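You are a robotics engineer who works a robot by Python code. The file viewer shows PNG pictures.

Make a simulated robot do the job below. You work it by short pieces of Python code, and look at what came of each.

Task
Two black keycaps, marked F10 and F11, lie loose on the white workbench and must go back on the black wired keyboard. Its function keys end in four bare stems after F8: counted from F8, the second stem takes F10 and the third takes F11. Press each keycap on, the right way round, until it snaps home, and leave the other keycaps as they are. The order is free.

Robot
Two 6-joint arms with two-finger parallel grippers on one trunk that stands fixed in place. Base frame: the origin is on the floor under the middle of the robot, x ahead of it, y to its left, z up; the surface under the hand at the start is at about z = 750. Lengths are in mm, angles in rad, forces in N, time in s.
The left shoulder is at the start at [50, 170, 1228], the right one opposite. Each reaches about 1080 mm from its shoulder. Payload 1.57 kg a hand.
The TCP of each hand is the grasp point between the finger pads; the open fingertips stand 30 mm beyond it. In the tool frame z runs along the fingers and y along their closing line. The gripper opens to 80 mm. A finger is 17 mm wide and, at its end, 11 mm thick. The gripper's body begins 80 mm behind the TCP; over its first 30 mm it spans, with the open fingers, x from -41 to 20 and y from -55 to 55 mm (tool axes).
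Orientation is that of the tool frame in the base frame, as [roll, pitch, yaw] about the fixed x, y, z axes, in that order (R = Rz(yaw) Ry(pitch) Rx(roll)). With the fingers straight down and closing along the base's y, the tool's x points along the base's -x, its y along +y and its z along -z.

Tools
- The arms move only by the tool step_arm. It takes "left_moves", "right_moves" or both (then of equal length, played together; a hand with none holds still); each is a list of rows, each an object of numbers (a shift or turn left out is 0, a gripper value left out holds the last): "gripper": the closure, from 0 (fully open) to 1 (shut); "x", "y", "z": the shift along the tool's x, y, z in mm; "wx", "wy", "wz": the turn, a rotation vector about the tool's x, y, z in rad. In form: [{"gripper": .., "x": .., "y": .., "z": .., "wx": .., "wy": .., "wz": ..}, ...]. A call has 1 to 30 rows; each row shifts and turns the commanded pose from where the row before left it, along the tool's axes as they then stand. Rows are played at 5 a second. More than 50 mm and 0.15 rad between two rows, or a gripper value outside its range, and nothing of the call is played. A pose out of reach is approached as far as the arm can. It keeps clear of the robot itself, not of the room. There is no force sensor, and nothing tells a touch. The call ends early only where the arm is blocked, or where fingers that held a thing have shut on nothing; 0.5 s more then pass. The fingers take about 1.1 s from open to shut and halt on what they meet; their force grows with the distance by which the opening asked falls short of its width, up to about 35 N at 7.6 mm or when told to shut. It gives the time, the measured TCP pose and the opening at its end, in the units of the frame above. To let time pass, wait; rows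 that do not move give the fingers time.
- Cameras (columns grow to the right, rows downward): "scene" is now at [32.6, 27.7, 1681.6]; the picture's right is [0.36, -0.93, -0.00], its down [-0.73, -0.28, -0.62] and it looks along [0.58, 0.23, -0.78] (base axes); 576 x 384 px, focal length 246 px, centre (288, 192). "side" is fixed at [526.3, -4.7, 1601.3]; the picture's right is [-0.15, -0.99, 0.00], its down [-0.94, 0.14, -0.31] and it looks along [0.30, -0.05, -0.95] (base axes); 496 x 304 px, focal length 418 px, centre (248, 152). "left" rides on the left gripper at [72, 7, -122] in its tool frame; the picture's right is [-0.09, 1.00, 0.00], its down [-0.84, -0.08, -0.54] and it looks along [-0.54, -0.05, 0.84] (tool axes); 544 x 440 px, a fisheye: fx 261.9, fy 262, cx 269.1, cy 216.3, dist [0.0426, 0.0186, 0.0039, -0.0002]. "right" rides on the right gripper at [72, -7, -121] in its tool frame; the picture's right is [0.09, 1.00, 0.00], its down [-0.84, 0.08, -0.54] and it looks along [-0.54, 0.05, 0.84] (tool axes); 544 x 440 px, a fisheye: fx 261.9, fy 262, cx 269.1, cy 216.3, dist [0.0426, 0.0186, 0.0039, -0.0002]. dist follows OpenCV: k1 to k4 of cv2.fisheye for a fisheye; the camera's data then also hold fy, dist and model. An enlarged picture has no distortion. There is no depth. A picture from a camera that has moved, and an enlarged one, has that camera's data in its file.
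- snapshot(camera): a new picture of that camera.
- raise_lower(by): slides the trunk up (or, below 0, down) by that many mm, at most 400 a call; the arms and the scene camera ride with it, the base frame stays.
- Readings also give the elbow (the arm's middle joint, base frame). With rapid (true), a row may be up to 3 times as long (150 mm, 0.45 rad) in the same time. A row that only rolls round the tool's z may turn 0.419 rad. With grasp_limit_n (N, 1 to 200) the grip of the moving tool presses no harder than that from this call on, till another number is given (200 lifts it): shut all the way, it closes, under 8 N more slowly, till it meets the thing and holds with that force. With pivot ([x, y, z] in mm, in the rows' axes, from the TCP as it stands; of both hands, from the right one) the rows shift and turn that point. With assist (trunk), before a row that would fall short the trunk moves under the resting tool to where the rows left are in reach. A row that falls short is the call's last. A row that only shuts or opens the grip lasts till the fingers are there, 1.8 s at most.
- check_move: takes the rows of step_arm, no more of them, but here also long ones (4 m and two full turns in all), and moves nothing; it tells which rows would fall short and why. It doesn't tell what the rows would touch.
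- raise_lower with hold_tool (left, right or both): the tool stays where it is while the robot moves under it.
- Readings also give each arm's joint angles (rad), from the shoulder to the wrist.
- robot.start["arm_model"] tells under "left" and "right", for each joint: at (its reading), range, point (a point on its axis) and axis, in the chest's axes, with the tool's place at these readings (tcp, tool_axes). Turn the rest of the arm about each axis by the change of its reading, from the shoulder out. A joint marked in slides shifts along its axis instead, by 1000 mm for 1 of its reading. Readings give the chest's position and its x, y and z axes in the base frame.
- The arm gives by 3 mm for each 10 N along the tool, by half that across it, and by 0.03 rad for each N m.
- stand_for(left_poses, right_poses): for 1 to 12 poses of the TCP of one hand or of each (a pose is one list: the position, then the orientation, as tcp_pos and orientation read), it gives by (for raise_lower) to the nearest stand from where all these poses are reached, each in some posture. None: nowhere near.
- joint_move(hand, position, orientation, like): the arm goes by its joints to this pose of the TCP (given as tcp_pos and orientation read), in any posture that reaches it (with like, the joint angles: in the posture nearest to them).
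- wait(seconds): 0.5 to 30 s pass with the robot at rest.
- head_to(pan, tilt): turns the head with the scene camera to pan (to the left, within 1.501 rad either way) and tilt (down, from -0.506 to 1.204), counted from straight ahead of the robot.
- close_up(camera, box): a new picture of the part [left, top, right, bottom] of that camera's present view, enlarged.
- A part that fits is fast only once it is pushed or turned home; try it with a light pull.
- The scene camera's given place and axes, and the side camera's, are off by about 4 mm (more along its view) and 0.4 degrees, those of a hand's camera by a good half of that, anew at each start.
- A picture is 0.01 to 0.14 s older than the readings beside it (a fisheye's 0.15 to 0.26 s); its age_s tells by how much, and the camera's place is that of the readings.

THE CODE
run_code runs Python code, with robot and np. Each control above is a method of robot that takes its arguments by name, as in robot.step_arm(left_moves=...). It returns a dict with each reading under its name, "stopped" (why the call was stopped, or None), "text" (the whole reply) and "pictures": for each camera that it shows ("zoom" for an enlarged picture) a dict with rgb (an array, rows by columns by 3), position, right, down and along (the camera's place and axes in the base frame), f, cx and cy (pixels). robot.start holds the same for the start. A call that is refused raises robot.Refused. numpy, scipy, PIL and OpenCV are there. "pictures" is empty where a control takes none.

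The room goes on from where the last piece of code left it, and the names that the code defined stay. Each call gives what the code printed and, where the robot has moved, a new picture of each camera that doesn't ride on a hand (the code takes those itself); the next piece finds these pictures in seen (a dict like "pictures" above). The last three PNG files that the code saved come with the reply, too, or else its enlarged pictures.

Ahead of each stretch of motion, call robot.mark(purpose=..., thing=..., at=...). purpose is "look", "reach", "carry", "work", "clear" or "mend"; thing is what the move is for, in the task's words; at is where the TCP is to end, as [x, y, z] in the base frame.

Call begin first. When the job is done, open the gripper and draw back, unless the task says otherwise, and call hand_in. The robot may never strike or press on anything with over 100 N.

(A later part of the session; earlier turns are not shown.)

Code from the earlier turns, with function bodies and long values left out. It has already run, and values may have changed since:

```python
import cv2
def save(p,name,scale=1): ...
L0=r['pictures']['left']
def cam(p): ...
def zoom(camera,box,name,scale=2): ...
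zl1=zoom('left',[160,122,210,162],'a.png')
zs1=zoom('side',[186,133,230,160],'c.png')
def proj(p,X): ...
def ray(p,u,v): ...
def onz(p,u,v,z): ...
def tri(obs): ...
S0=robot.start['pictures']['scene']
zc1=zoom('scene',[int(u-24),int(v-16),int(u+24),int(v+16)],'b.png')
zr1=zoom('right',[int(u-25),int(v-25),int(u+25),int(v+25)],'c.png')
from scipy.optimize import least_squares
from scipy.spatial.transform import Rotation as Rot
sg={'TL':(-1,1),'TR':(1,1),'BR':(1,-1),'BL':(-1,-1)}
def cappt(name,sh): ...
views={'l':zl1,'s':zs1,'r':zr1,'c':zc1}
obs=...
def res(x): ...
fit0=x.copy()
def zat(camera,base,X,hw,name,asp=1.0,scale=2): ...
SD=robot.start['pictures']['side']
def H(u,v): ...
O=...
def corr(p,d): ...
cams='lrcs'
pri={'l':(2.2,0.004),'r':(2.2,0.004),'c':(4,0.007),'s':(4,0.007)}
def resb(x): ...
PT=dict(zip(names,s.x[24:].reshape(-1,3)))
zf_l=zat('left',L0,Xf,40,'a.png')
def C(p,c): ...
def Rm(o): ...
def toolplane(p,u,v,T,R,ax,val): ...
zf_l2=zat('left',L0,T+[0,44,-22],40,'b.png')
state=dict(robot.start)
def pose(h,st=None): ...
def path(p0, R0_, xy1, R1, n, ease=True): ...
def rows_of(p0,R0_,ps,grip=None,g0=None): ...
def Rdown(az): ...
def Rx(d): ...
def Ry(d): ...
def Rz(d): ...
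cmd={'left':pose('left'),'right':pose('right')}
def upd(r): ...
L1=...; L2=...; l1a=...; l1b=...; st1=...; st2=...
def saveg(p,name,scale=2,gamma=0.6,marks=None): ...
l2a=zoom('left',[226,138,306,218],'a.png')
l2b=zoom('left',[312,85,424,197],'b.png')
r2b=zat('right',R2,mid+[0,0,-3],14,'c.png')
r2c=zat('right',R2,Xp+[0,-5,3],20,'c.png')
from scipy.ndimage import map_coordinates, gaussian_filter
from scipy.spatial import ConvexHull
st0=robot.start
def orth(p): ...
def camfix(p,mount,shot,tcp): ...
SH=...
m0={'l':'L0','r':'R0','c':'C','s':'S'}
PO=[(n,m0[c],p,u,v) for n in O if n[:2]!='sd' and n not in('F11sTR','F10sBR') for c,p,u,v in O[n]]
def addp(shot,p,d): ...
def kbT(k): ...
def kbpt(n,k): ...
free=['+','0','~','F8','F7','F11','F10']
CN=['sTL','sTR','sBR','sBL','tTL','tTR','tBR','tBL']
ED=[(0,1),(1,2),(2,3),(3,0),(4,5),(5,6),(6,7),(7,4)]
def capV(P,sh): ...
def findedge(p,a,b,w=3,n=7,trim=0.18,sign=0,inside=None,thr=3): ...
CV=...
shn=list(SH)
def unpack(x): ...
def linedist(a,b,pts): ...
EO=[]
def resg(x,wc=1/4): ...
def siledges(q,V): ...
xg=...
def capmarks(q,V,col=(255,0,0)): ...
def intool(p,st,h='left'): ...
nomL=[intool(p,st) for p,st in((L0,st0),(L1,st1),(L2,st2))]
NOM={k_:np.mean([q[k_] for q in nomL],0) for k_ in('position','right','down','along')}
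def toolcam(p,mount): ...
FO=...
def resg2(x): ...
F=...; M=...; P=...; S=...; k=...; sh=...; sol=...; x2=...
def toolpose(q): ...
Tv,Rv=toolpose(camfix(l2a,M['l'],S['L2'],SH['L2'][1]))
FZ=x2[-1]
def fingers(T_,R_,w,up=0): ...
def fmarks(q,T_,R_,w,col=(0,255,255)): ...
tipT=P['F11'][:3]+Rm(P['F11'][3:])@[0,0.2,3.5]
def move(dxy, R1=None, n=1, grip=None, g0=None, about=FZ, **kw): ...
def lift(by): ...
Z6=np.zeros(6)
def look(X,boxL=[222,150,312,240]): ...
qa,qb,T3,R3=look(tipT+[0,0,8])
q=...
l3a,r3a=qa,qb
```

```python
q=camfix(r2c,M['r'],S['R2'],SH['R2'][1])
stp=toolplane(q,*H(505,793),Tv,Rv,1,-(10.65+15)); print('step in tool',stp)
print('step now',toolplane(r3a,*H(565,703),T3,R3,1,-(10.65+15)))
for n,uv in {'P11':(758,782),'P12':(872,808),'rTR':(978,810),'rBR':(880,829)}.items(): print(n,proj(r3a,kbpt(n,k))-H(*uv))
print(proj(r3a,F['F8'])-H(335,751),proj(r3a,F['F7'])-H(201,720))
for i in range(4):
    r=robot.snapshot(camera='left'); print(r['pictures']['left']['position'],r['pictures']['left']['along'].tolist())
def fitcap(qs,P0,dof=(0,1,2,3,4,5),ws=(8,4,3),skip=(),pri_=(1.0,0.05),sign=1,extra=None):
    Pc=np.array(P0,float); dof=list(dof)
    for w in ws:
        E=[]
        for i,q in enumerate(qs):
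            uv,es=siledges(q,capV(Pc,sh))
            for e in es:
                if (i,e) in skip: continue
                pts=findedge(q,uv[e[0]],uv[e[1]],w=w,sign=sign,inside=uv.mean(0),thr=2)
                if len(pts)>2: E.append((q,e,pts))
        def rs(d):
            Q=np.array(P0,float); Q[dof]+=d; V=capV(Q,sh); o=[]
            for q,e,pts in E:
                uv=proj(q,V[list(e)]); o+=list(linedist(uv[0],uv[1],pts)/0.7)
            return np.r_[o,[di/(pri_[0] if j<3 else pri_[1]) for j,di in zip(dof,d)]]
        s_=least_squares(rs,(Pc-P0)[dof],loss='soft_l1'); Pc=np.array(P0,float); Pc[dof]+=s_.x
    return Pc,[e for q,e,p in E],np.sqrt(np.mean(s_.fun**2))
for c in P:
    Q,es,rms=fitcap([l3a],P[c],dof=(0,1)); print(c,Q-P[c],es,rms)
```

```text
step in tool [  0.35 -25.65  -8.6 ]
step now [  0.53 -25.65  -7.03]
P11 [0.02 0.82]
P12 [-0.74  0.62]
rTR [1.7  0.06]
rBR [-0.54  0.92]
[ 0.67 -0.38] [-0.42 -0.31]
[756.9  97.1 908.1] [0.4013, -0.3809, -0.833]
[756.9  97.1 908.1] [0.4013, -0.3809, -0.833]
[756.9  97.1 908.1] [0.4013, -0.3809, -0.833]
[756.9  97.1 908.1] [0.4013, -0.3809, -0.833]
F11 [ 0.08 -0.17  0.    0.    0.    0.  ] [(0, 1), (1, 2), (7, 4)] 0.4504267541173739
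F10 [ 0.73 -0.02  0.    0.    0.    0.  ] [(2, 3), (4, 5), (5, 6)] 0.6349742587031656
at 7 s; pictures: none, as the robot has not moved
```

```python
lift(-1.0)
p0,Ra=cmd['left']; d=np.array([-0.837,-0.547,0])*0.55
rows=rows_of(p0,Ra,[(p0+d,Ra)])+[{'gripper':1.0}]
r=robot.step_arm(left_moves=rows,grasp_limit_n=6); cmd['left']=(p0+d,Ra); upd(r)
qa,qb,T4,R4=look(tipT+[0,0,8])
for nm,q in(('a.png',qa),('b.png',qb)):
    saveg(q,nm,marks=capmarks(q,capV(P['F11'],sh))+capmarks(q,capV(P['F10'],sh))+fmarks(q,T4,R4,state['left_grip_width']))
l4a,r4a=qa,qb
```

```text
t 8.3 L [811.7  45.2 785.7] [2.93, -0.001, 2.152] w 21.5 chest 1001.5 stopped None
t 9.5 L [810.9  46.4 785.6] [2.93, -0.001, 2.152] w 15.1 chest 1001.6 stopped None
cam-tool tip [815.32  50.74 757.29] [2.9329, -0.0023, 2.1531] cmd tip [817.45  48.9  755.63]
at 10 s; pictures: scene, side, a.png, b.png
```

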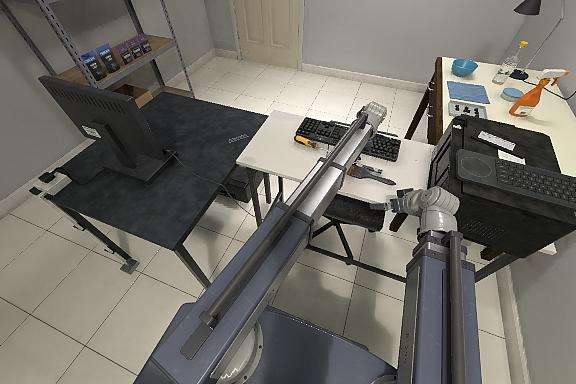

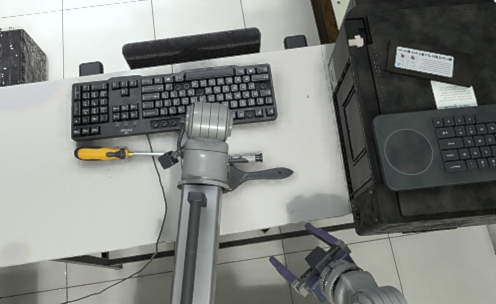

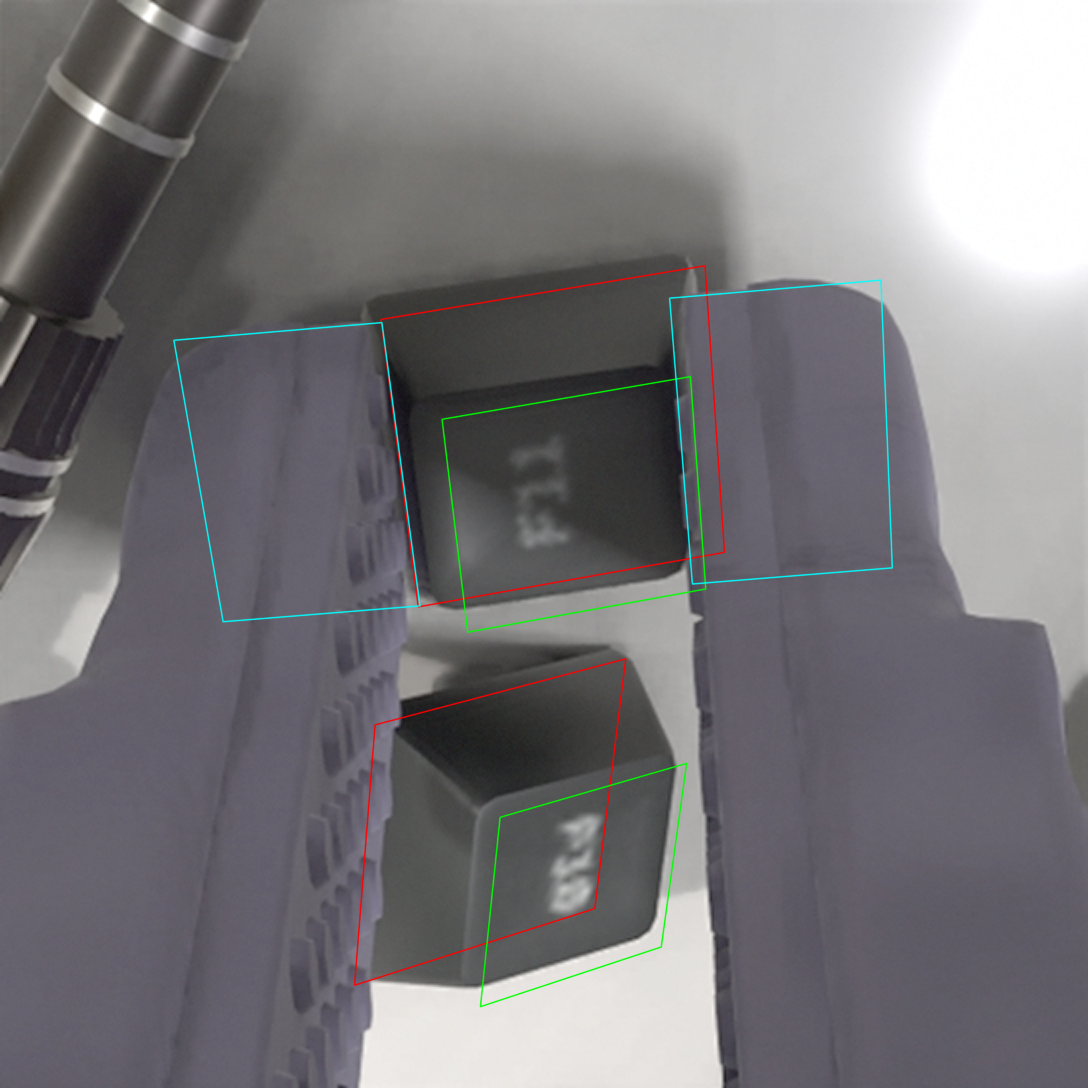

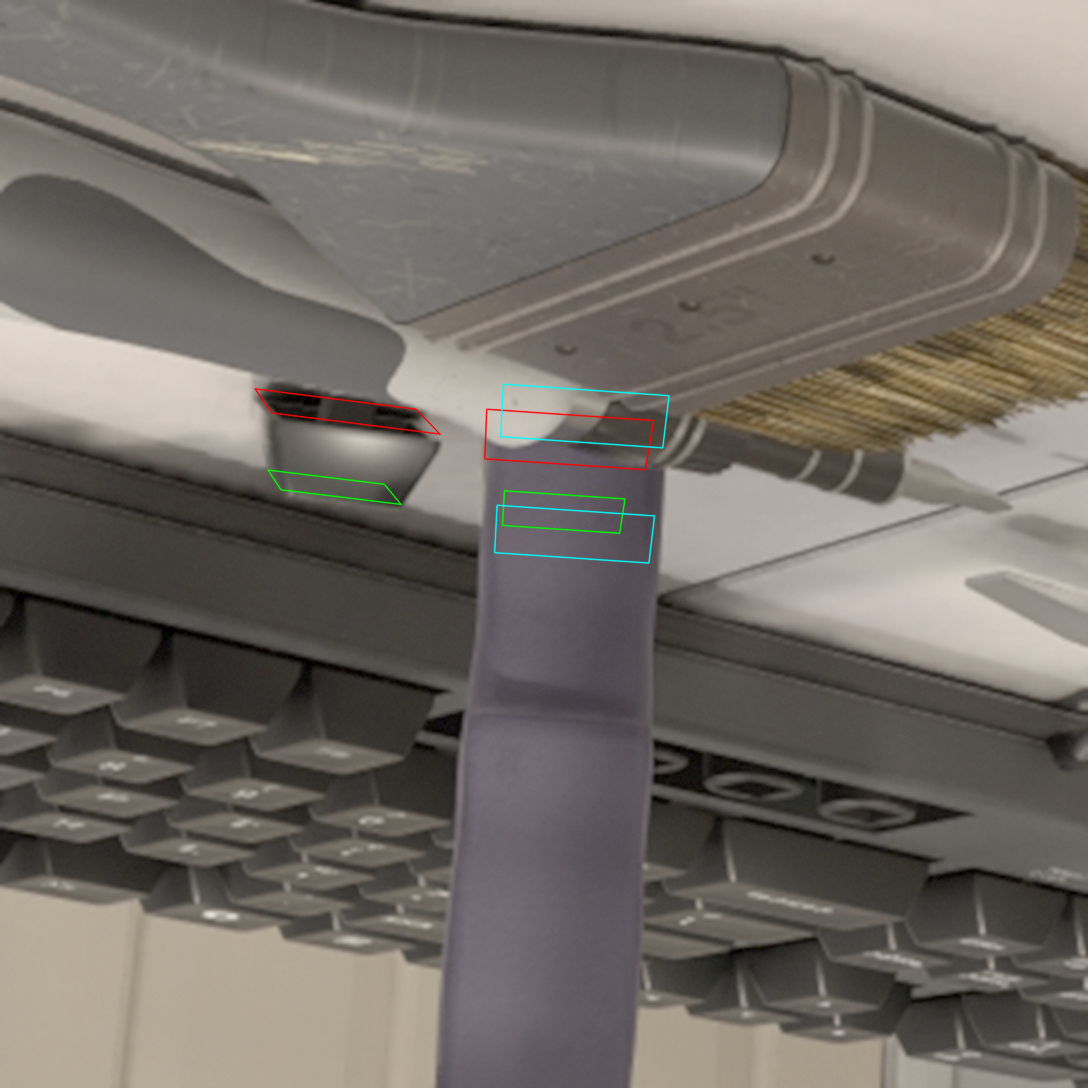

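```python
P11=kbpt('P11',k); P10=kbpt('P10',k); KO,KR=kbT(k); print(P10,P11)
RP=Rdown(k[3])@Rx(-12)
robot.mark(purpose='carry',thing='F11 keycap',at=(P11+[0,0,4.5]-FZ*RP[:,2]).tolist())
lift(30)
qa,qb,T5,R5=look(tipT+[0,0,25])
P5=P['F11']+[-0.6,-0.4,30,0,0,0]
for nm,q in(('a.png',qa),('b.png',qb)): saveg(q,nm)
l5a,r5a=qa,qb
```

```text
[882.23 107.51 767.14] [882.8  126.49 767.13]
t 10.9 L [812.1  44.8 817. ] [2.93, -0.003, 2.152] w 0.0 chest 1031.1 stopped the held thing left the tool; the commanded pose is now the measured one
cam-tool tip [816.13  49.84 786.29] [2.9327, -0.0024, 2.151] cmd tip [817.45  48.9  785.63]
at 11 s; pictures: scene, side, a.png, b.png
```

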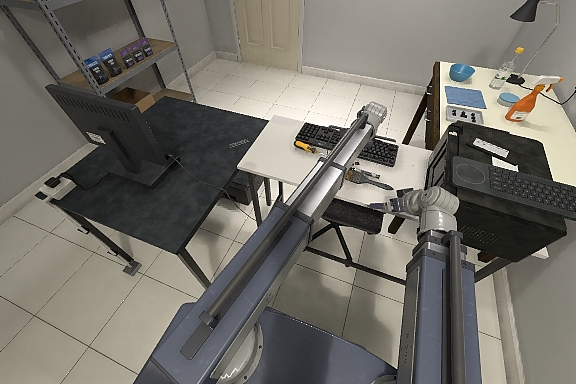

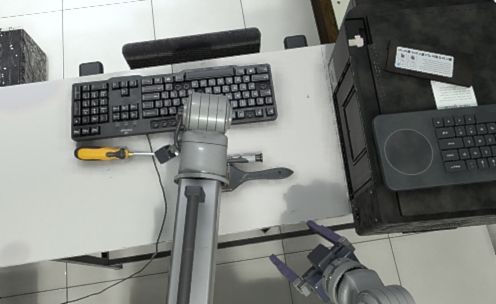

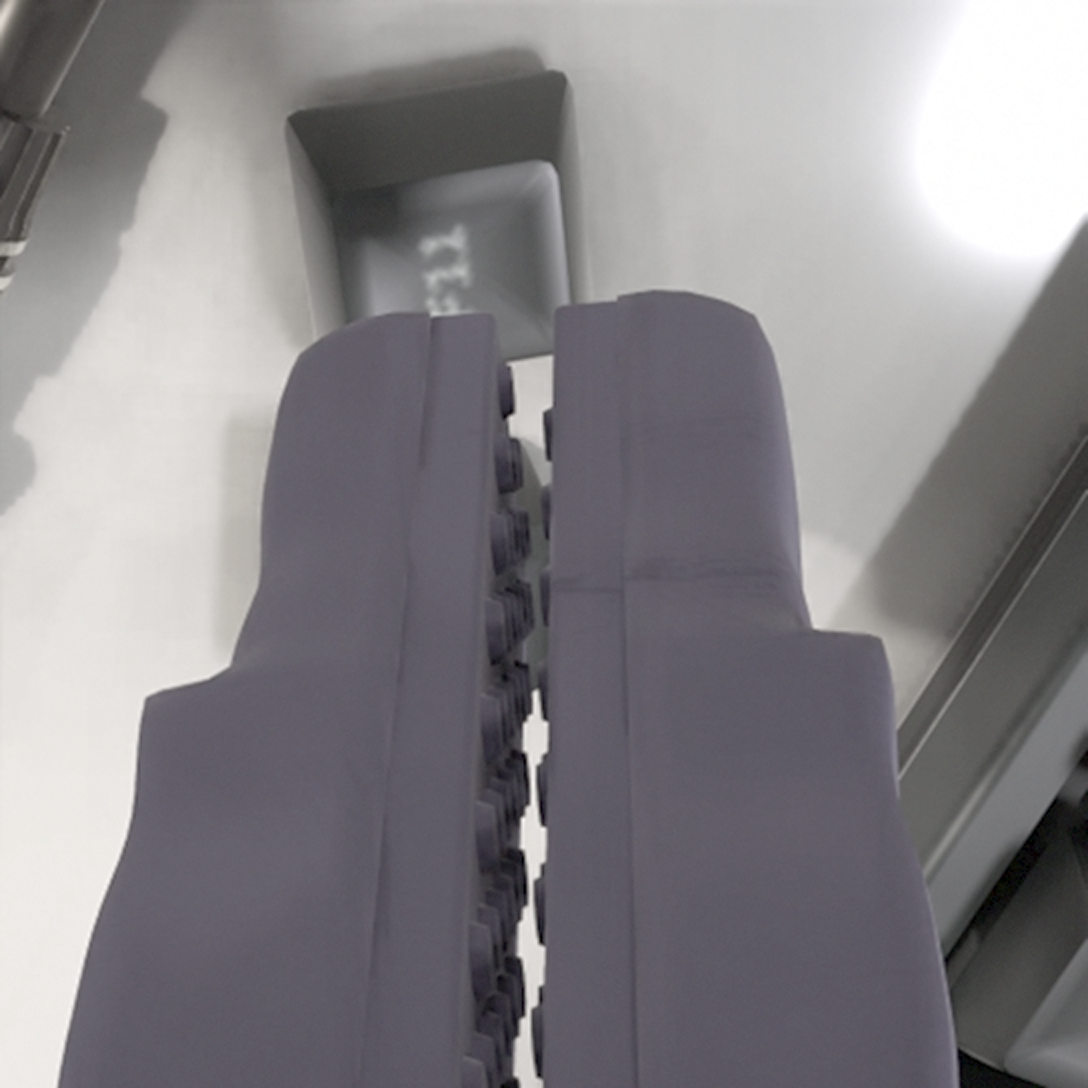

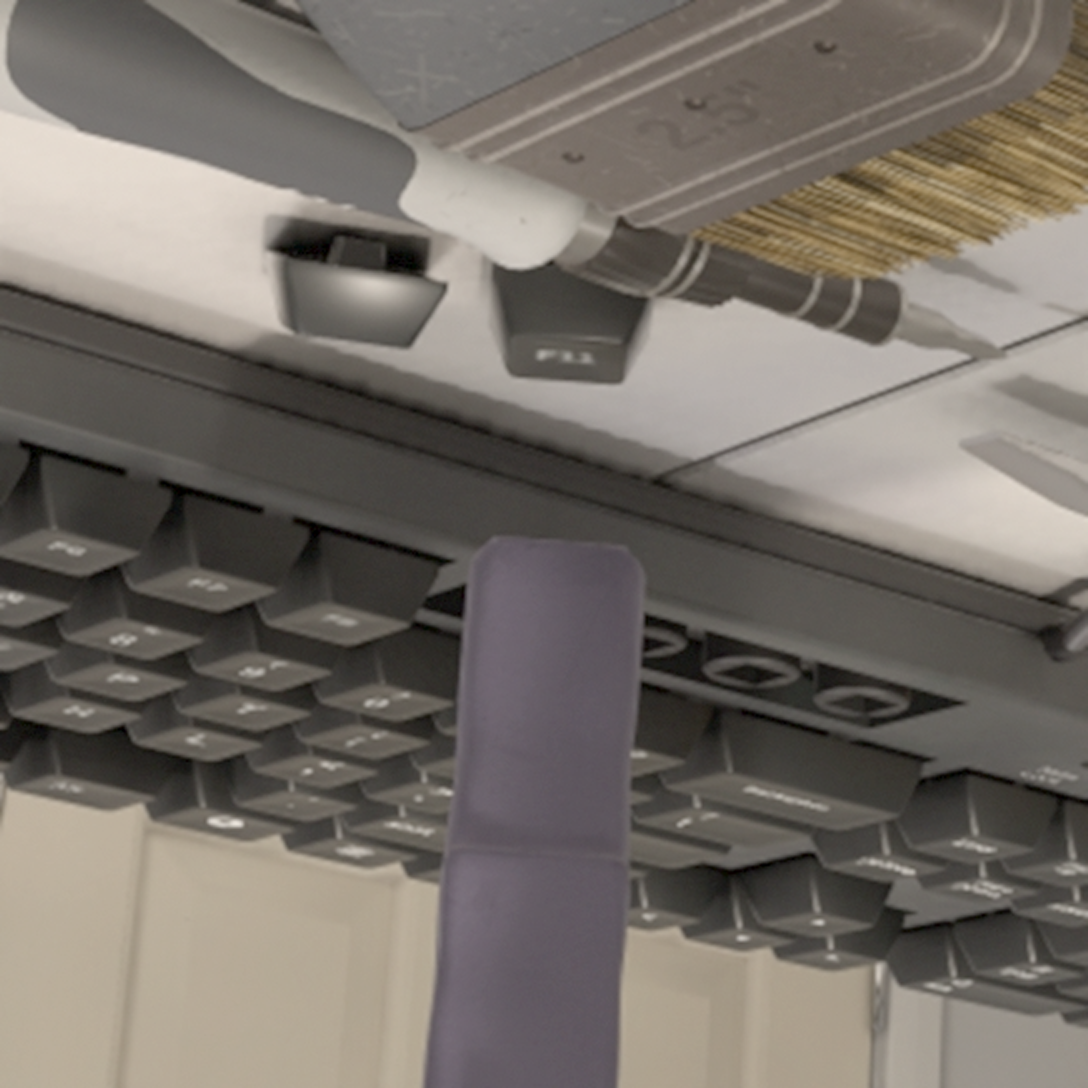

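```python
a=zoom('left',[244,165,290,211],'a.png'); saveg(a,'a.png',gamma=0.5); l5b=a
tc=toolcam(zf_l,M['l'])
for uv in [(590,455),(608,535),(628,605),(622,685),(546,540),(578,537),(503,620)]: print(uv,toolplane(tc,*H(*uv),np.zeros(3),np.eye(3),1,-40.4))
b=zoom('left',[200,110,320,230],'b.png'); qb_=camfix(b,M['l'],Z6,np.zeros(3)); saveg(qb_,'b.png',marks=capmarks(qb_,capV(P['F11'],sh)))
c=zoom('left',[315,85,440,210],'c.png'); qc_=camfix(c,M['l'],Z6,np.zeros(3))
def kbmarks(q,col=(255,255,0)):
    return [(proj(q,np.array([kbpt(n+c,k) for c in sg])),col,True) for n in('P9','P10','P11','P12','r')]
saveg(qc_,'c.png',marks=kbmarks(qc_))
Q,es,rms=fitcap([qb_],P['F11'],dof=(0,1,5),skip=[(0,(7,4))]); print((Q-P['F11'])[:2],np.degrees(Q[5]),es,rms)
```

```text
(590, 455) [  6.38 -40.4   25.38]
(608, 535) [  2.16 -40.4   24.97]
(628, 605) [ -1.97 -40.4   25.23]
(622, 685) [ -4.34 -40.4   21.28]
(546, 540) [  6.48 -40.4   16.24]
(578, 537) [  4.33 -40.4   20.63]
(503, 620) [  6.67 -40.4    8.22]
[-1.18 -0.11] 122.76186270614814 [(0, 1), (1, 2), (2, 3)] 0.8981194785461265
at 11 s; pictures: a.png, b.png, c.png
```

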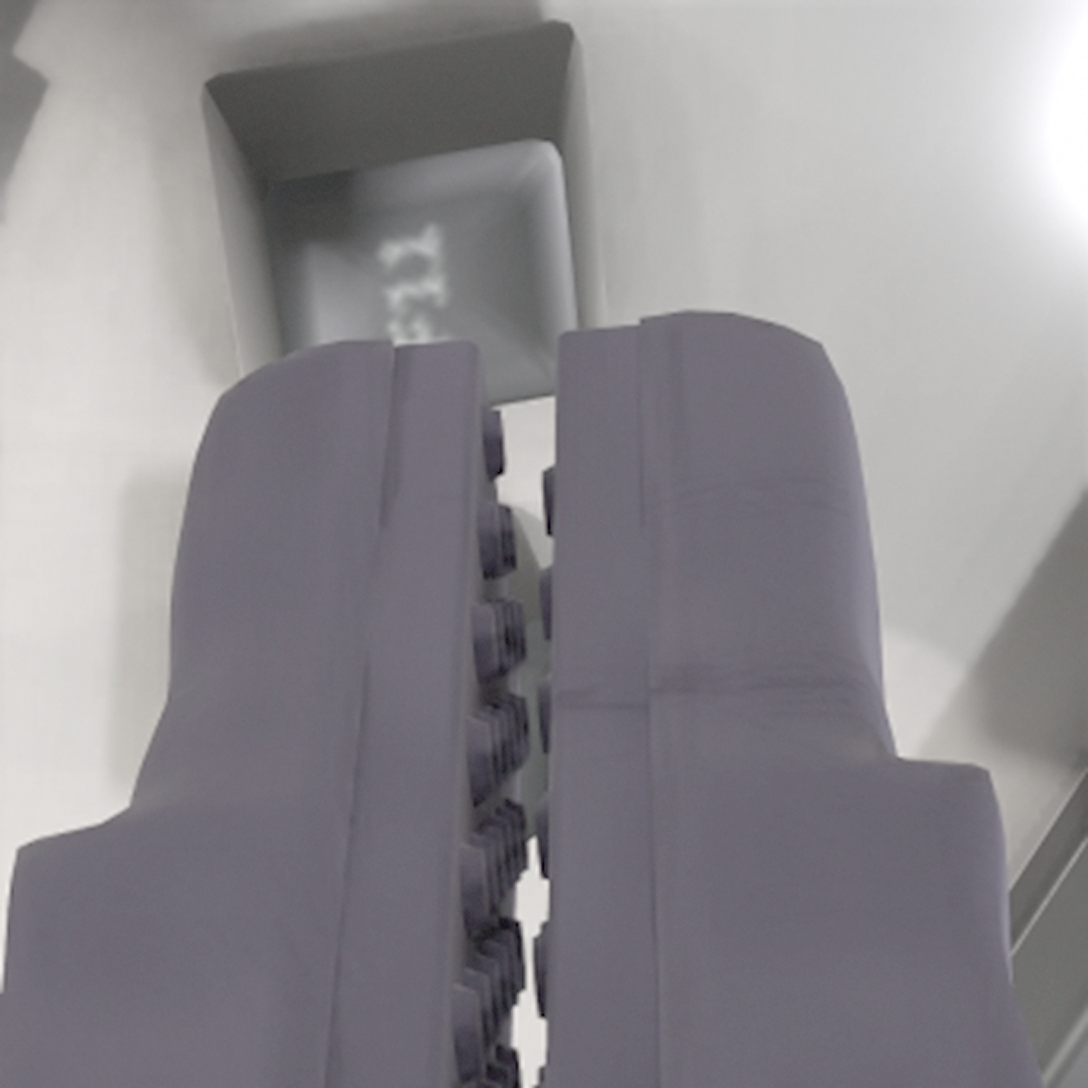

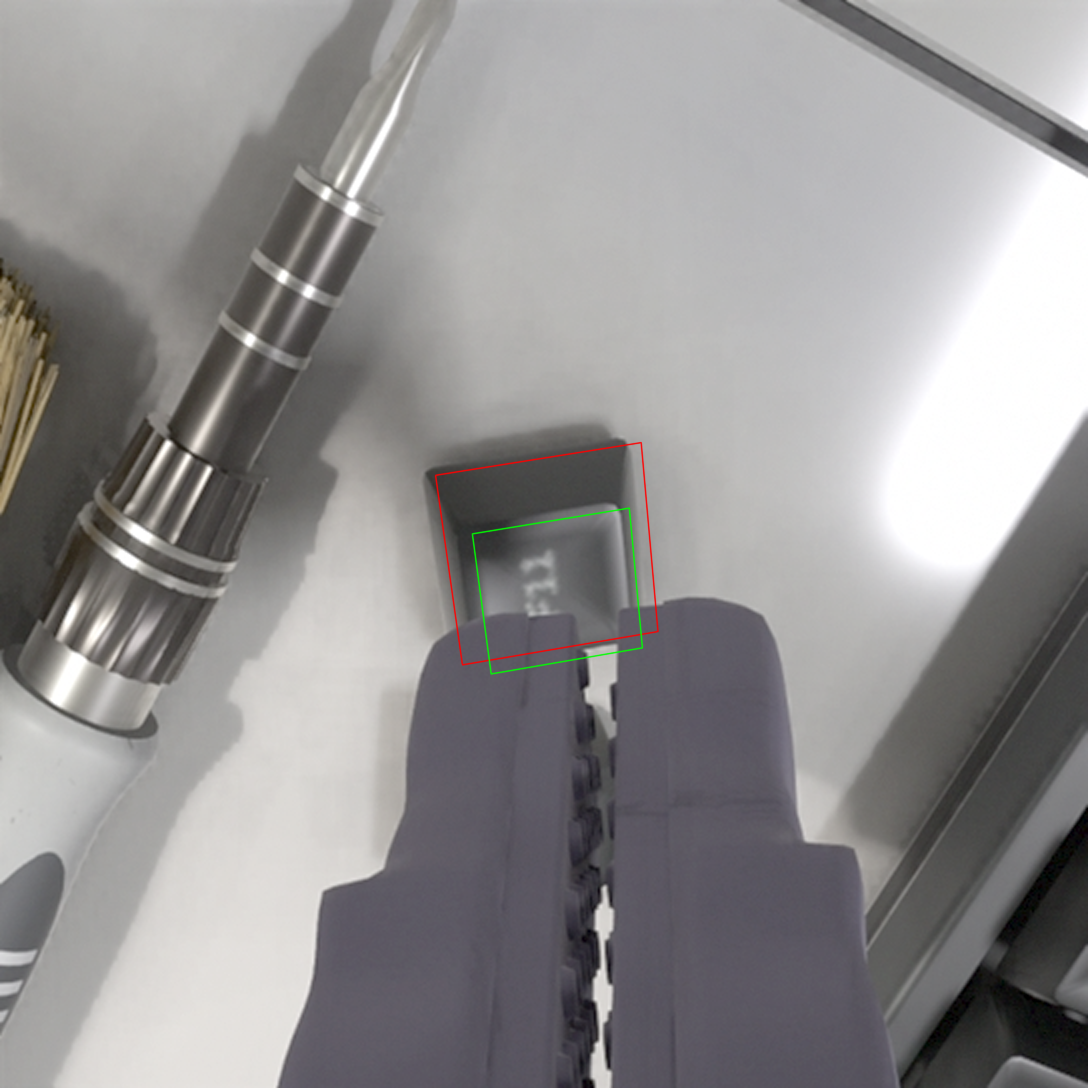

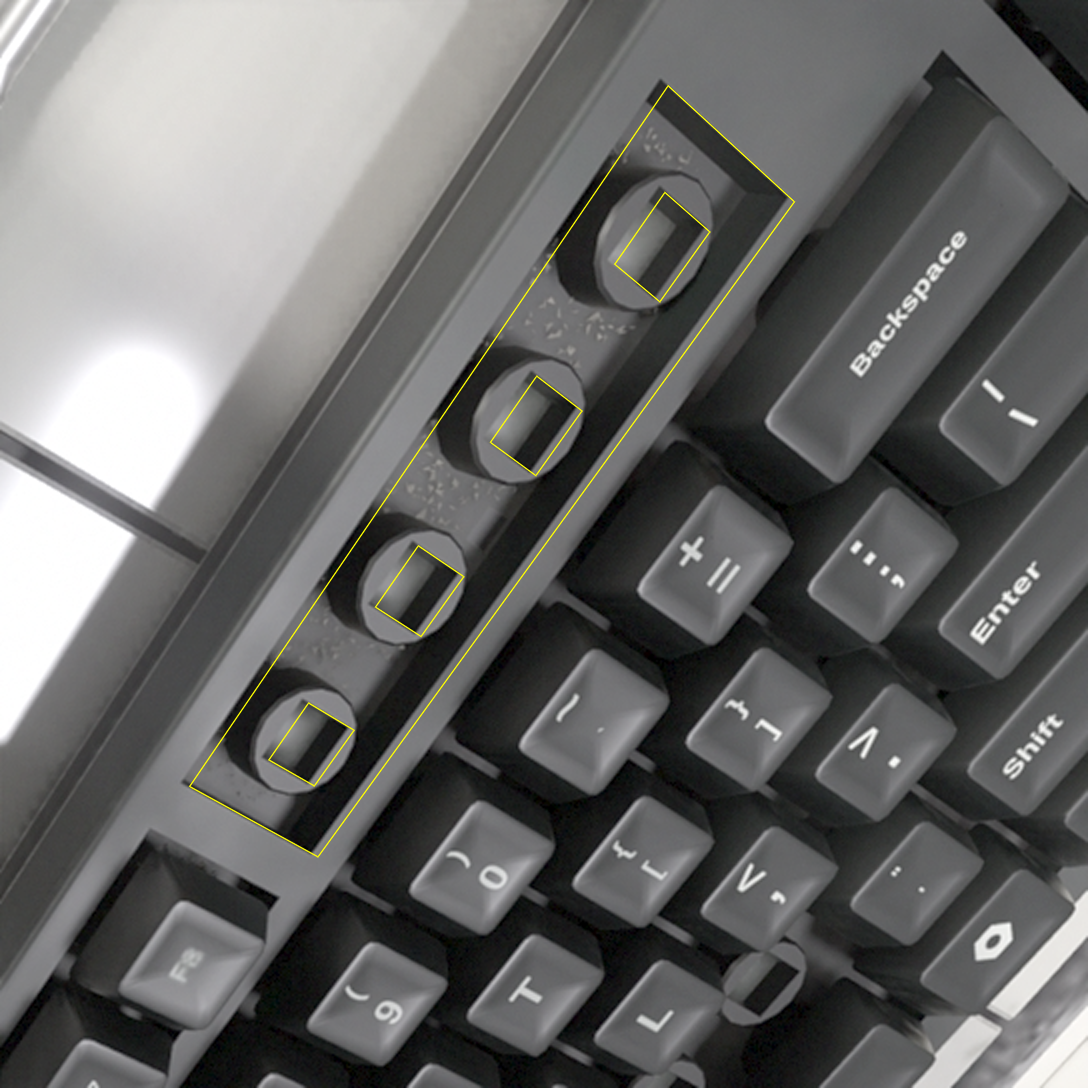

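```python
KE=[(n+a,n+b) for n in('P9','P10','P11','P12','r') for a,b in(('TL','TR'),('TR','BR'),('BR','BL'),('BL','TL'))]
def worldcam(p,T_,R_):
    t=toolcam(p,M['l']); q=dict(p); q['position']=T_+R_@t['position']
    for k_ in('right','down','along'): q[k_]=R_@t[k_]
    return q
def prep(p):
    p['_g']=gaussian_filter(np.asarray(p['rgb'],float).mean(2),0.7)
    a=gaussian_filter(np.asarray(p['rgb'],float),(1.2,1.2,0))
    m=((a[...,2]-a[...,1])>0.13*a[...,1]+1.5)&(a[...,0]>a[...,1]+0.5)
    m=cv2.morphologyEx(m.astype(np.uint8),cv2.MORPH_OPEN,np.ones((7,7),np.uint8))
    p['_m']=cv2.dilate(m,np.ones((9,9),np.uint8))>0
    return p
def unmasked(p,pts): return [t for t in pts if not p['_m'][int(np.clip(t[1],0,p['_m'].shape[0]-1)),int(np.clip(t[0],0,p['_m'].shape[1]-1))]]
def resect(pics,T0,R0_,caps=(),posts=('P9','P10','P11','P12','r'),ws=(9,4,2.5),skip=(),pts3=()):
    d=np.zeros(6)
    def TR(d):
        R_=Rot.from_rotvec(d[3:]).as_matrix()@R0_; return T0+FZ*R0_[:,2]+d[:3]-FZ*R_[:,2],R_
    for p in pics: prep(p)
    for w in ws:
        E=[]
        for p in pics:
            q=worldcam(p,*TR(d))
            for a,b in KE:
                n=a[:-2]
                if n not in posts or (a,b) in skip: continue
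                A,B=kbpt(a,k),kbpt(b,k); cen=np.mean([kbpt(n+c,k) for c in sg],0); m=(A+B)/2
                inw=(cen-m)/np.linalg.norm(cen-m); v=q['position']-m
                if inw@v/np.linalg.norm(v)<0.15: continue
                pts=unmasked(p,findedge(q,proj(q,A),proj(q,B),w=w,sign=1,inside=proj(q,cen),thr=1.2,n=5 if n!='r' else 9))
                if len(pts)>1: E.append((p,A,B,pts,a+b))
            for Pc in caps:
                V=capV(Pc,sh); uv,es=siledges(q,V)
                for e in es:
                    pts=unmasked(p,findedge(q,uv[e[0]],uv[e[1]],w=w,sign=1,inside=uv.mean(0),thr=4))
                    if len(pts)>1: E.append((p,V[e[0]],V[e[1]],pts,e))
        def rs(d):
            o=[]; qs={id(p):worldcam(p,*TR(d)) for p in pics}
            for p,A,B,pts,_ in E: o+=list(linedist(proj(qs[id(p)],A),proj(qs[id(p)],B),pts)/0.8)
            for p,X,u,v in pts3: o+=list((proj(qs[id(p)],X)-H(u,v))/0.6)
            return np.r_[o,d[:3]/1.0,d[3:]/0.0015]
        s_=least_squares(rs,d,loss='cauchy' if w<5 else 'soft_l1',x_scale=[1,1,1,.002,.002,.002]); d=s_.x
    T_,R_=TR(d); sd=np.sqrt(np.diag(np.linalg.inv(s_.jac.T@s_.jac)))
    print('resect tip',T_+FZ*R_[:,2],'sd',sd[:3],'rot',np.degrees(d[3:]),'edges',len(E),'median res',np.round(np.median(np.abs(s_.fun)),2))
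    return T_,R_
T5v,R5v=resect([c],T5,R5)
Q,es,rms=fitcap([worldcam(b,T5v,R5v)],P['F11'],dof=(0,1,5),skip=[(0,(7,4))]); print('F11 moved',(Q-P['F11'])[:2],np.degrees(Q[5]))
F11now=Q
cmd['left']=(T5v,pose('left')[1])
RG=Rdown(np.degrees(Q[5]))@Rx(-9)
tipG=Q[:3]+Rm(Q[3:])@[0,0.35,0.55]
robot.mark(purpose='mend',thing='F11 keycap',at=(tipG-FZ*RG[:,2]).tolist())
dxy=tipG-(T5v+FZ*R5v[:,2]); print(tipG,dxy)
p0,Ra=cmd['left']; ps=path(p0,Ra,(p0+FZ*Ra[:,2])[:2]+dxy[:2]-FZ*RG[:2,2],RG,3)
r=robot.step_arm(left_moves=rows_of(p0,Ra,ps,grip=1-21.5/80)+[{'gripper':1-21.5/80}]); upd(r); cmd['left']=ps[-1]
qa,qb,T6,R6=look(tipT+[0,0,25],boxL=[212,130,312,230])
c6=zoom('left',[315,85,440,210],'c.png')
T6v,R6v=resect([qa,c6],T6,R6,caps=[F11now,P['F10']])
for nm,q in(('a.png',worldcam(qa,T6v,R6v)),('b.png',qb),('c.png',worldcam(c6,T6v,R6v))):
    saveg(q,nm,marks=capmarks(q,capV(F11now,sh))+capmarks(q,capV(P['F10'],sh))+fmarks(q,T6v,R6v,state['left_grip_width'])+kbmarks(q))
l6a,r6a=qa,qb
```

```text
resect tip [816.5   49.57 786.95] sd [0.39 0.17 0.52] rot [-0.01 -0.02  0.02] edges 8 median res 0.2
F11 moved [-0.6  -0.54] 122.7827810772973
[816.7   49.79 753.29] [  0.19   0.23 -33.66]
t 11.9 L [813.1  47.4 813.4] [2.988, 0.002, 2.144] w 22.3 chest 1031.2 stopped None
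cam-tool tip [816.85  50.1  782.59] [2.9876, 0.0026, 2.1456] cmd tip [816.74  49.86 784.47]
resect tip [816.7   49.5  784.61] sd [0.1  0.17 0.24] rot [ 0.2  -0.04  0.1 ] edges 13 median res 0.35
at 12 s; pictures: scene, side, a.png, b.png, c.png
```

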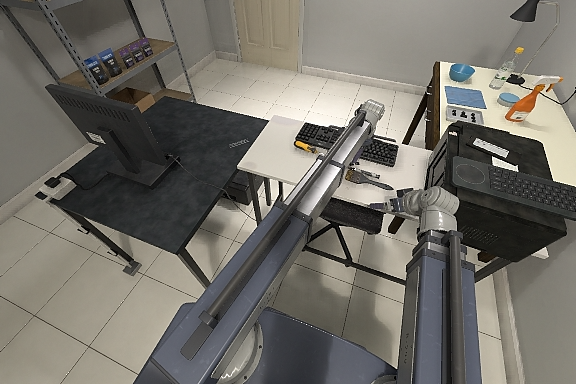

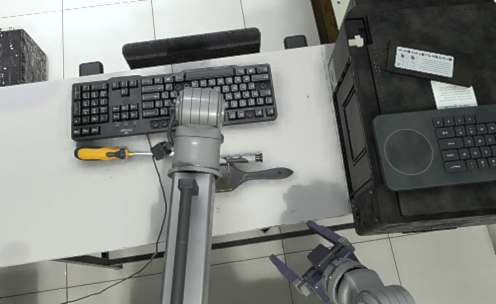

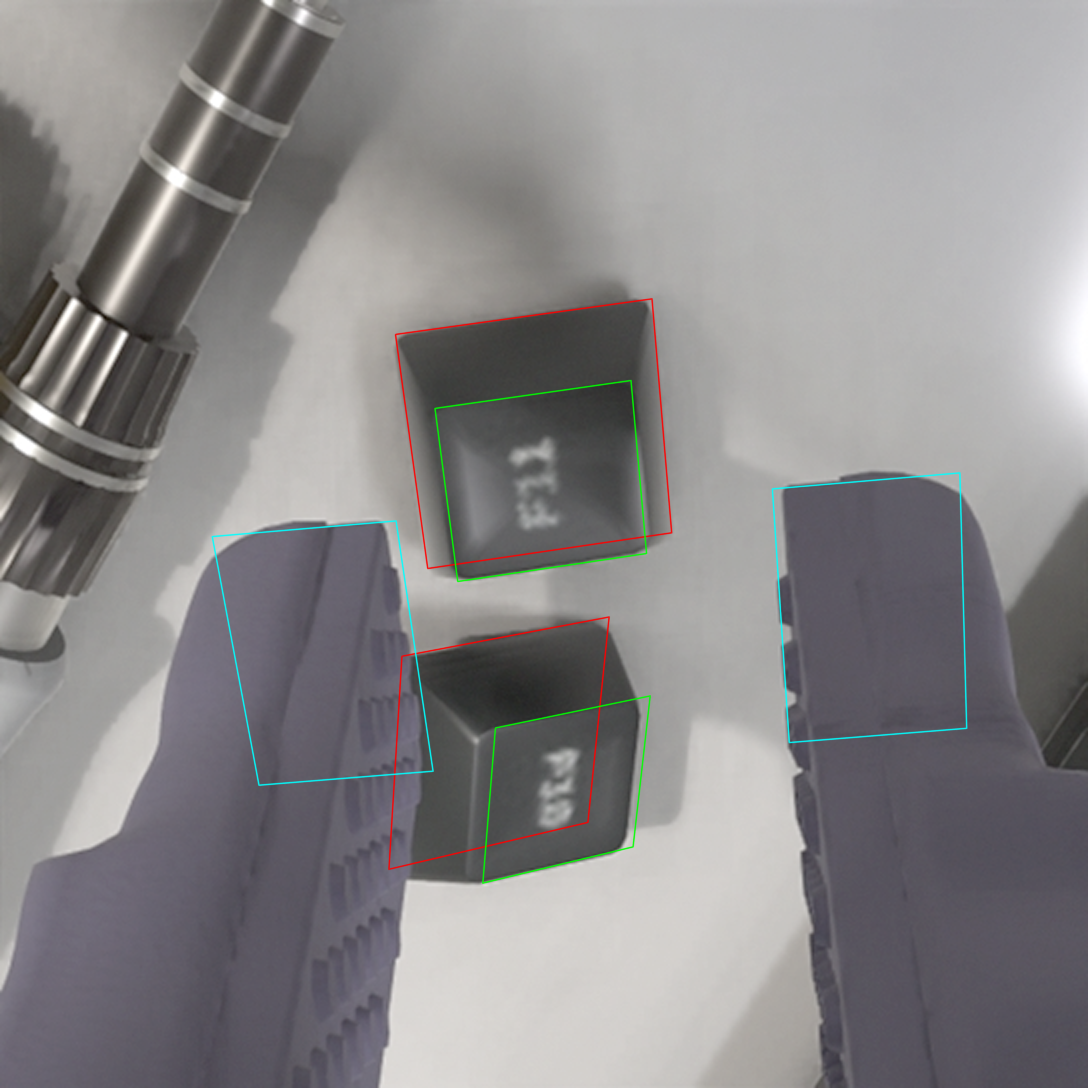

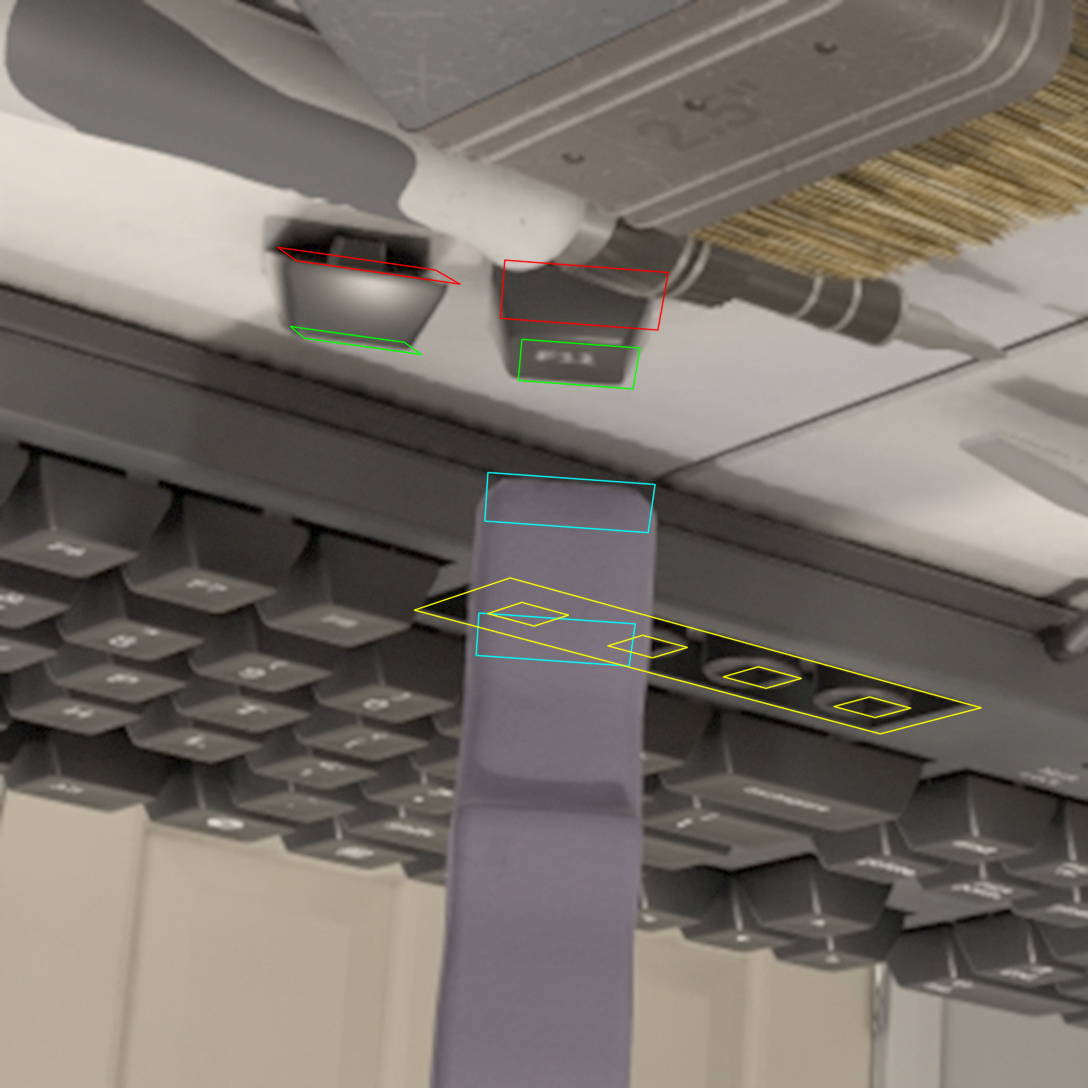

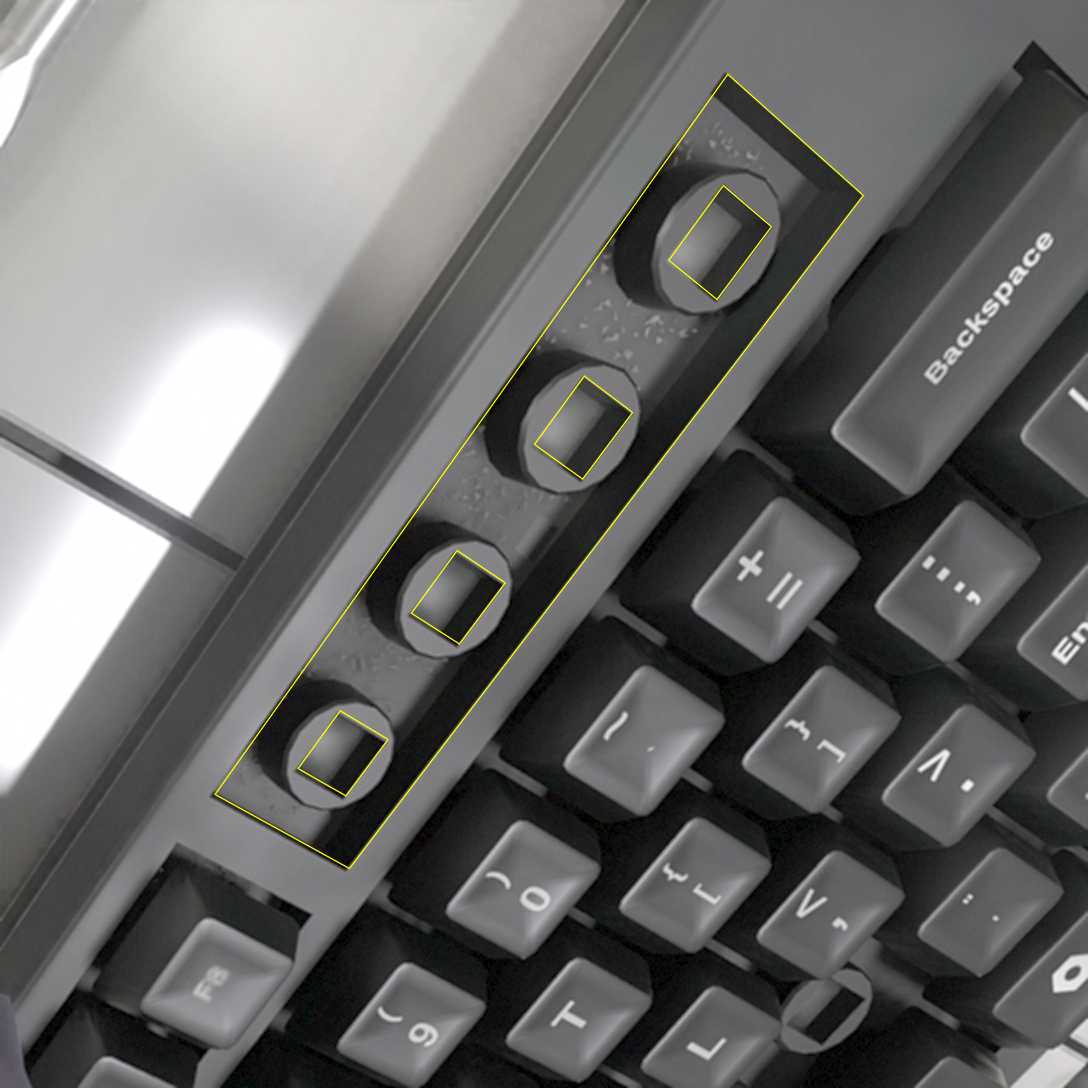

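```python
def rawL(q):  # undo the mount correction of look()
    Mq=orth(q)@Rot.from_rotvec(Ml_old[3:]).as_matrix().T; p=dict(q); p['position']=q['position']-Mq@Ml_old[:3]; p['right'],p['down'],p['along']=Mq.T; return p
Ml_old=M['l'].copy()
l6r=rawL(l6a); l3r=rawL(l3a)
u,v=proj(robot.snapshot(camera='right')['pictures']['right'],tipT+[0,0,25]); r6r=robot.close_up(camera='right',box=[int(u-14),int(v-14),int(u+14),int(v+14)])['pictures']['zoom']
print(r6r['cx'],r6a['cx'],r6r['cy'],r6a['cy'])
old=unpack(x2); fo=x2[-3:].copy()
SH['L6']=('l',T6); SH['L3']=('l',T3); SH['R6']=('r',pose('right')[0]); shn=list(SH)
addp('L6',c6,{'+':(750,566),'~':(616,725),'0':(535,900),'F8':(212,982),'rTR':(728,74),'rBR':(863,195),'rBL':(349,868),'rTL':(213,793)})
addp('R6',r6r,{'P11':(752,672),'P12':(862,703),'rTR':(967,703),'rBR':(870,729),'F8':(339,623),'F7':(207,586),'0':(375,703),'F11':(566,358)})
addp('L6',l6r,{'F11':(535,484),'F10':(559,788)}); addp('L3',l3r,{'F11':(532,487),'F10':(551,861)})
CV+= [('F11','L6',l6r),('F10','L6',l6r),('F11','L3',l3r),('F10','L3',l3r),('F11','R6',r6r),('F10','R6',r6r)]
KV=[('L2',l2b),('L6',c6),('L1',l1b)]
FR=[('R2',r2c,'L2',l2a,21.3,(433,520),(613,528),(524,476)),('R6',r6r,'L6',l6r,22.0,(476,522),(657,530),(567,484))]
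KO_=[]
def resg3(x):
    M,S,k,F,sh,P=unpack(x); o=[]; cache={}; fx,e,fz,ch=x[-4:]
    def cf(s_,p):
        if id(p) not in cache: cache[id(p)]=camfix(p,M[SH[s_][0]],S[s_],SH[s_][1])
        return cache[id(p)]
    for n,s_,p,u,v in PO: o+=list((proj(cf(s_,p),F[n] if n in F else kbpt(n,k))-H(u,v))/0.5)
    for (c,v),d in obs.items():
        V=capV(P[c],sh)
        for n,uv in d.items(): o+=list((proj(cf(m0[v],views[v]),V[CN.index(n)])-H(*uv))/4)
    for c,s_,p,e_,pts in EO:
        uv=proj(cf(s_,p),capV(P[c],sh)[list(e_)]); o+=list(linedist(uv[0],uv[1],pts)/1.0)
    for s_,p,a,b,pts in KO_:
        uv=proj(cf(s_,p),np.array([kbpt(a,k),kbpt(b,k)])); o+=list(linedist(uv[0],uv[1],pts)/0.6)
    for c in cams: o+=list(M[c][:3]/pri[c][0])+list(M[c][3:]/pri[c][1])
    for s_ in shn: o+=list(S[s_][:3]/0.7)+list(S[s_][3:]/0.0012)
    for p,w,sx,sy,u,v in FO: o+=list((proj(toolcam(p,M['l']),[sx*fx,sy*(w/2+e),fz])-H(u,v))/1.0)
    o+=[(fz-30)/0.5,P['F11'][3]/0.001,P['F11'][4]/0.001,P['F10'][4]/0.001,sh[6]/0.02,k[4]/0.05,k[5]/0.05,(ch-0.5)/0.5]
    for sr,pr_,sl,pl_,w,ea,eb,tip in FR:
        q=cf(sl,pl_); t=toolcam(q,M['l']); R_=orth(q)@orth(t).T; T_=q['position']-R_@t['position']
        xa=toolplane(cf(sr,pr_),*H(*ea),T_,R_,1,-(w/2+6))[0]; xb=toolplane(cf(sr,pr_),*H(*eb),T_,R_,1,-(w/2+6))[0]
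        o+=[(xa+xb)/2/0.1,(toolplane(cf(sr,pr_),*H(*tip),T_,R_,1,-(w/2+11))[2]-(fz-ch))/0.15]
    return np.array(o)
Mo,So,ko,Fo,sho,Po=old
x3=np.r_[np.concatenate([Mo[c] for c in cams]),np.concatenate([So.get(s_,Z6) for s_ in shn]),ko,np.concatenate([Fo[n] for n in free]),sho,Po['F11'],Po['F10'],fo,0.6]
for it in range(2):
    sol=least_squares(resg3,x3,x_scale='jac',loss='soft_l1',f_scale=1.5,max_nfev=15); x3=sol.x
    M,S,k,F,sh,P=unpack(x3)
    if it==0:
        EO.clear()
        for c_,s_,p in CV:
            prep(p); q=camfix(p,M[SH[s_][0]],S[s_],SH[s_][1]); uv,es=siledges(q,capV(P[c_],sh))
            for e in es:
                if s_ in('R2','R6') and e[0]<4: continue
                if s_ in('L2','L6') and c_=='F10' and e==(2,3): continue
                pts=findedge(p,uv[e[0]],uv[e[1]],w=3,sign=1,inside=uv.mean(0))
                if len(pts)>2: EO.append((c_,s_,p,e,pts))
        for s_,p in KV:
            prep(p); q=camfix(p,M['l'],S[s_],SH[s_][1])
            for a_,b_ in KE:
                n=a_[:-2]; A,B=kbpt(a_,k),kbpt(b_,k); cen=np.mean([kbpt(n+c_,k) for c_ in sg],0); m=(A+B)/2; v=q['position']-m
                if (cen-m)@v/np.linalg.norm(v)/np.linalg.norm(cen-m)<0.15: continue
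                pts=findedge(q,proj(q,A),proj(q,B),w=2.5,sign=1,inside=proj(q,cen),thr=1.2,n=5)
                if len(pts)>1: KO_.append((s_,p,a_,b_,pts))
print('rms',np.sqrt(np.mean(sol.fun**2)),'finger',x3[-4:],sol.fun[-4:])
for c_ in cams: print(c_,M[c_][:3],np.degrees(M[c_][3:]))
for s_ in shn: print(s_,S[s_][:3],np.degrees(S[s_][3:]))
print('kb',k); print(F); print('shape',sh)
for c_ in P: print(c_,P[c_][:3],np.degrees(P[c_][3:]),'lowest skirt',capV(P[c_],sh)[:,2].min())
FZ=x3[-2]
for s_,p in(('L2',l2a),('L3',l3r),('L6',l6r)):
    Tq,Rq=toolpose(camfix(p,M['l'],S[s_],SH[s_][1])); tp=Tq+FZ*Rq[:,2]; print(s_,'tip',tp,'in F11 frame',Rm(P['F11'][3:]).T@(tp-P['F11'][:3]),np.degrees(Rot.from_matrix(Rq).as_euler('xyz')))
```

```text
358.4 358.4 134.1 134.1
rms 0.7651623612987447 finger [ 8.5   0.69 29.88  0.09] [-0.28  0.23  4.24 -0.01]
l [ 1.82 -2.47  2.15] [0.04 0.08 0.01]
r [-1.27 -0.42 -1.58] [-0.09  0.08  0.24]
c [-3.17 -0.43 -2.81] [ 0.09  0.03 -0.01]
s [-0.63  0.05  0.35] [ 0.09 -0.09 -0.06]
L0 [ 0.53 -0.15  0.05] [-0.02  0.02  0.04]
L1 [-0.46 -0.29  0.04] [-0.01  0.03  0.02]
L2 [ 0.05  0.66 -0.24] [ 0.02 -0.05 -0.03]
R0 [ 0.07 -0.47  0.06] [-0.04 -0.05  0.03]
R2 [-0.1  -0.13 -0.06] [-0.01  0.04 -0.07]
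S [ 0.    0.02 -0.01] [ 0. -0.  0.]
C [-0.07  0.07  0.07] [ 0. -0. -0.]
L6 [0.54 0.14 1.27] [-0.06 -0.02  0.02]
L3 [-0.29 -0.09 -0.97] [ 0.04  0.01 -0.06]
R6 [-0.21  0.31 -0.  ] [0.06 0.03 0.06]
kb [883.26 116.96 766.    88.19  -0.01  -0.    19.03   7.34  77.58  20.42
  -0.3 ]
{'+': array([904.52, 123.73, 773.79]), '0': array([909.4 ,  85.42, 773.66]), '~': array([903.35, 104.76, 773.75]), 'F8': array([880.28,  61.65, 773.77]), 'F7': array([879.52,  42.67, 773.64]), 'F11': array([817.19,  49.62, 759.45]), 'F10': array([829.27,  28.96, 759.02])}
shape [17.59 17.84 12.65 13.36  8.25  0.67  0.02]
F11 [818.03  50.4  751.51] [ -0.    -0.01 123.07] lowest skirt 751.5133106522848
F10 [825.56  27.18 752.01] [-24.77  -0.   -68.12] lowest skirt 748.2752981384459
L2 tip [815.84  49.89 801.75] in F11 frame [ 0.77  2.12 50.24] [167.95  -0.03 123.28]
L3 tip [817.51  50.77 757.53] in F11 frame [0.59 0.24 6.02] [167.92  -0.09 123.26]
L6 tip [817.38  50.2  784.01] in F11 frame [ 0.18  0.65 32.5 ] [171.19   0.21 122.95]
at 12 s; pictures: 084_zoom.png
```

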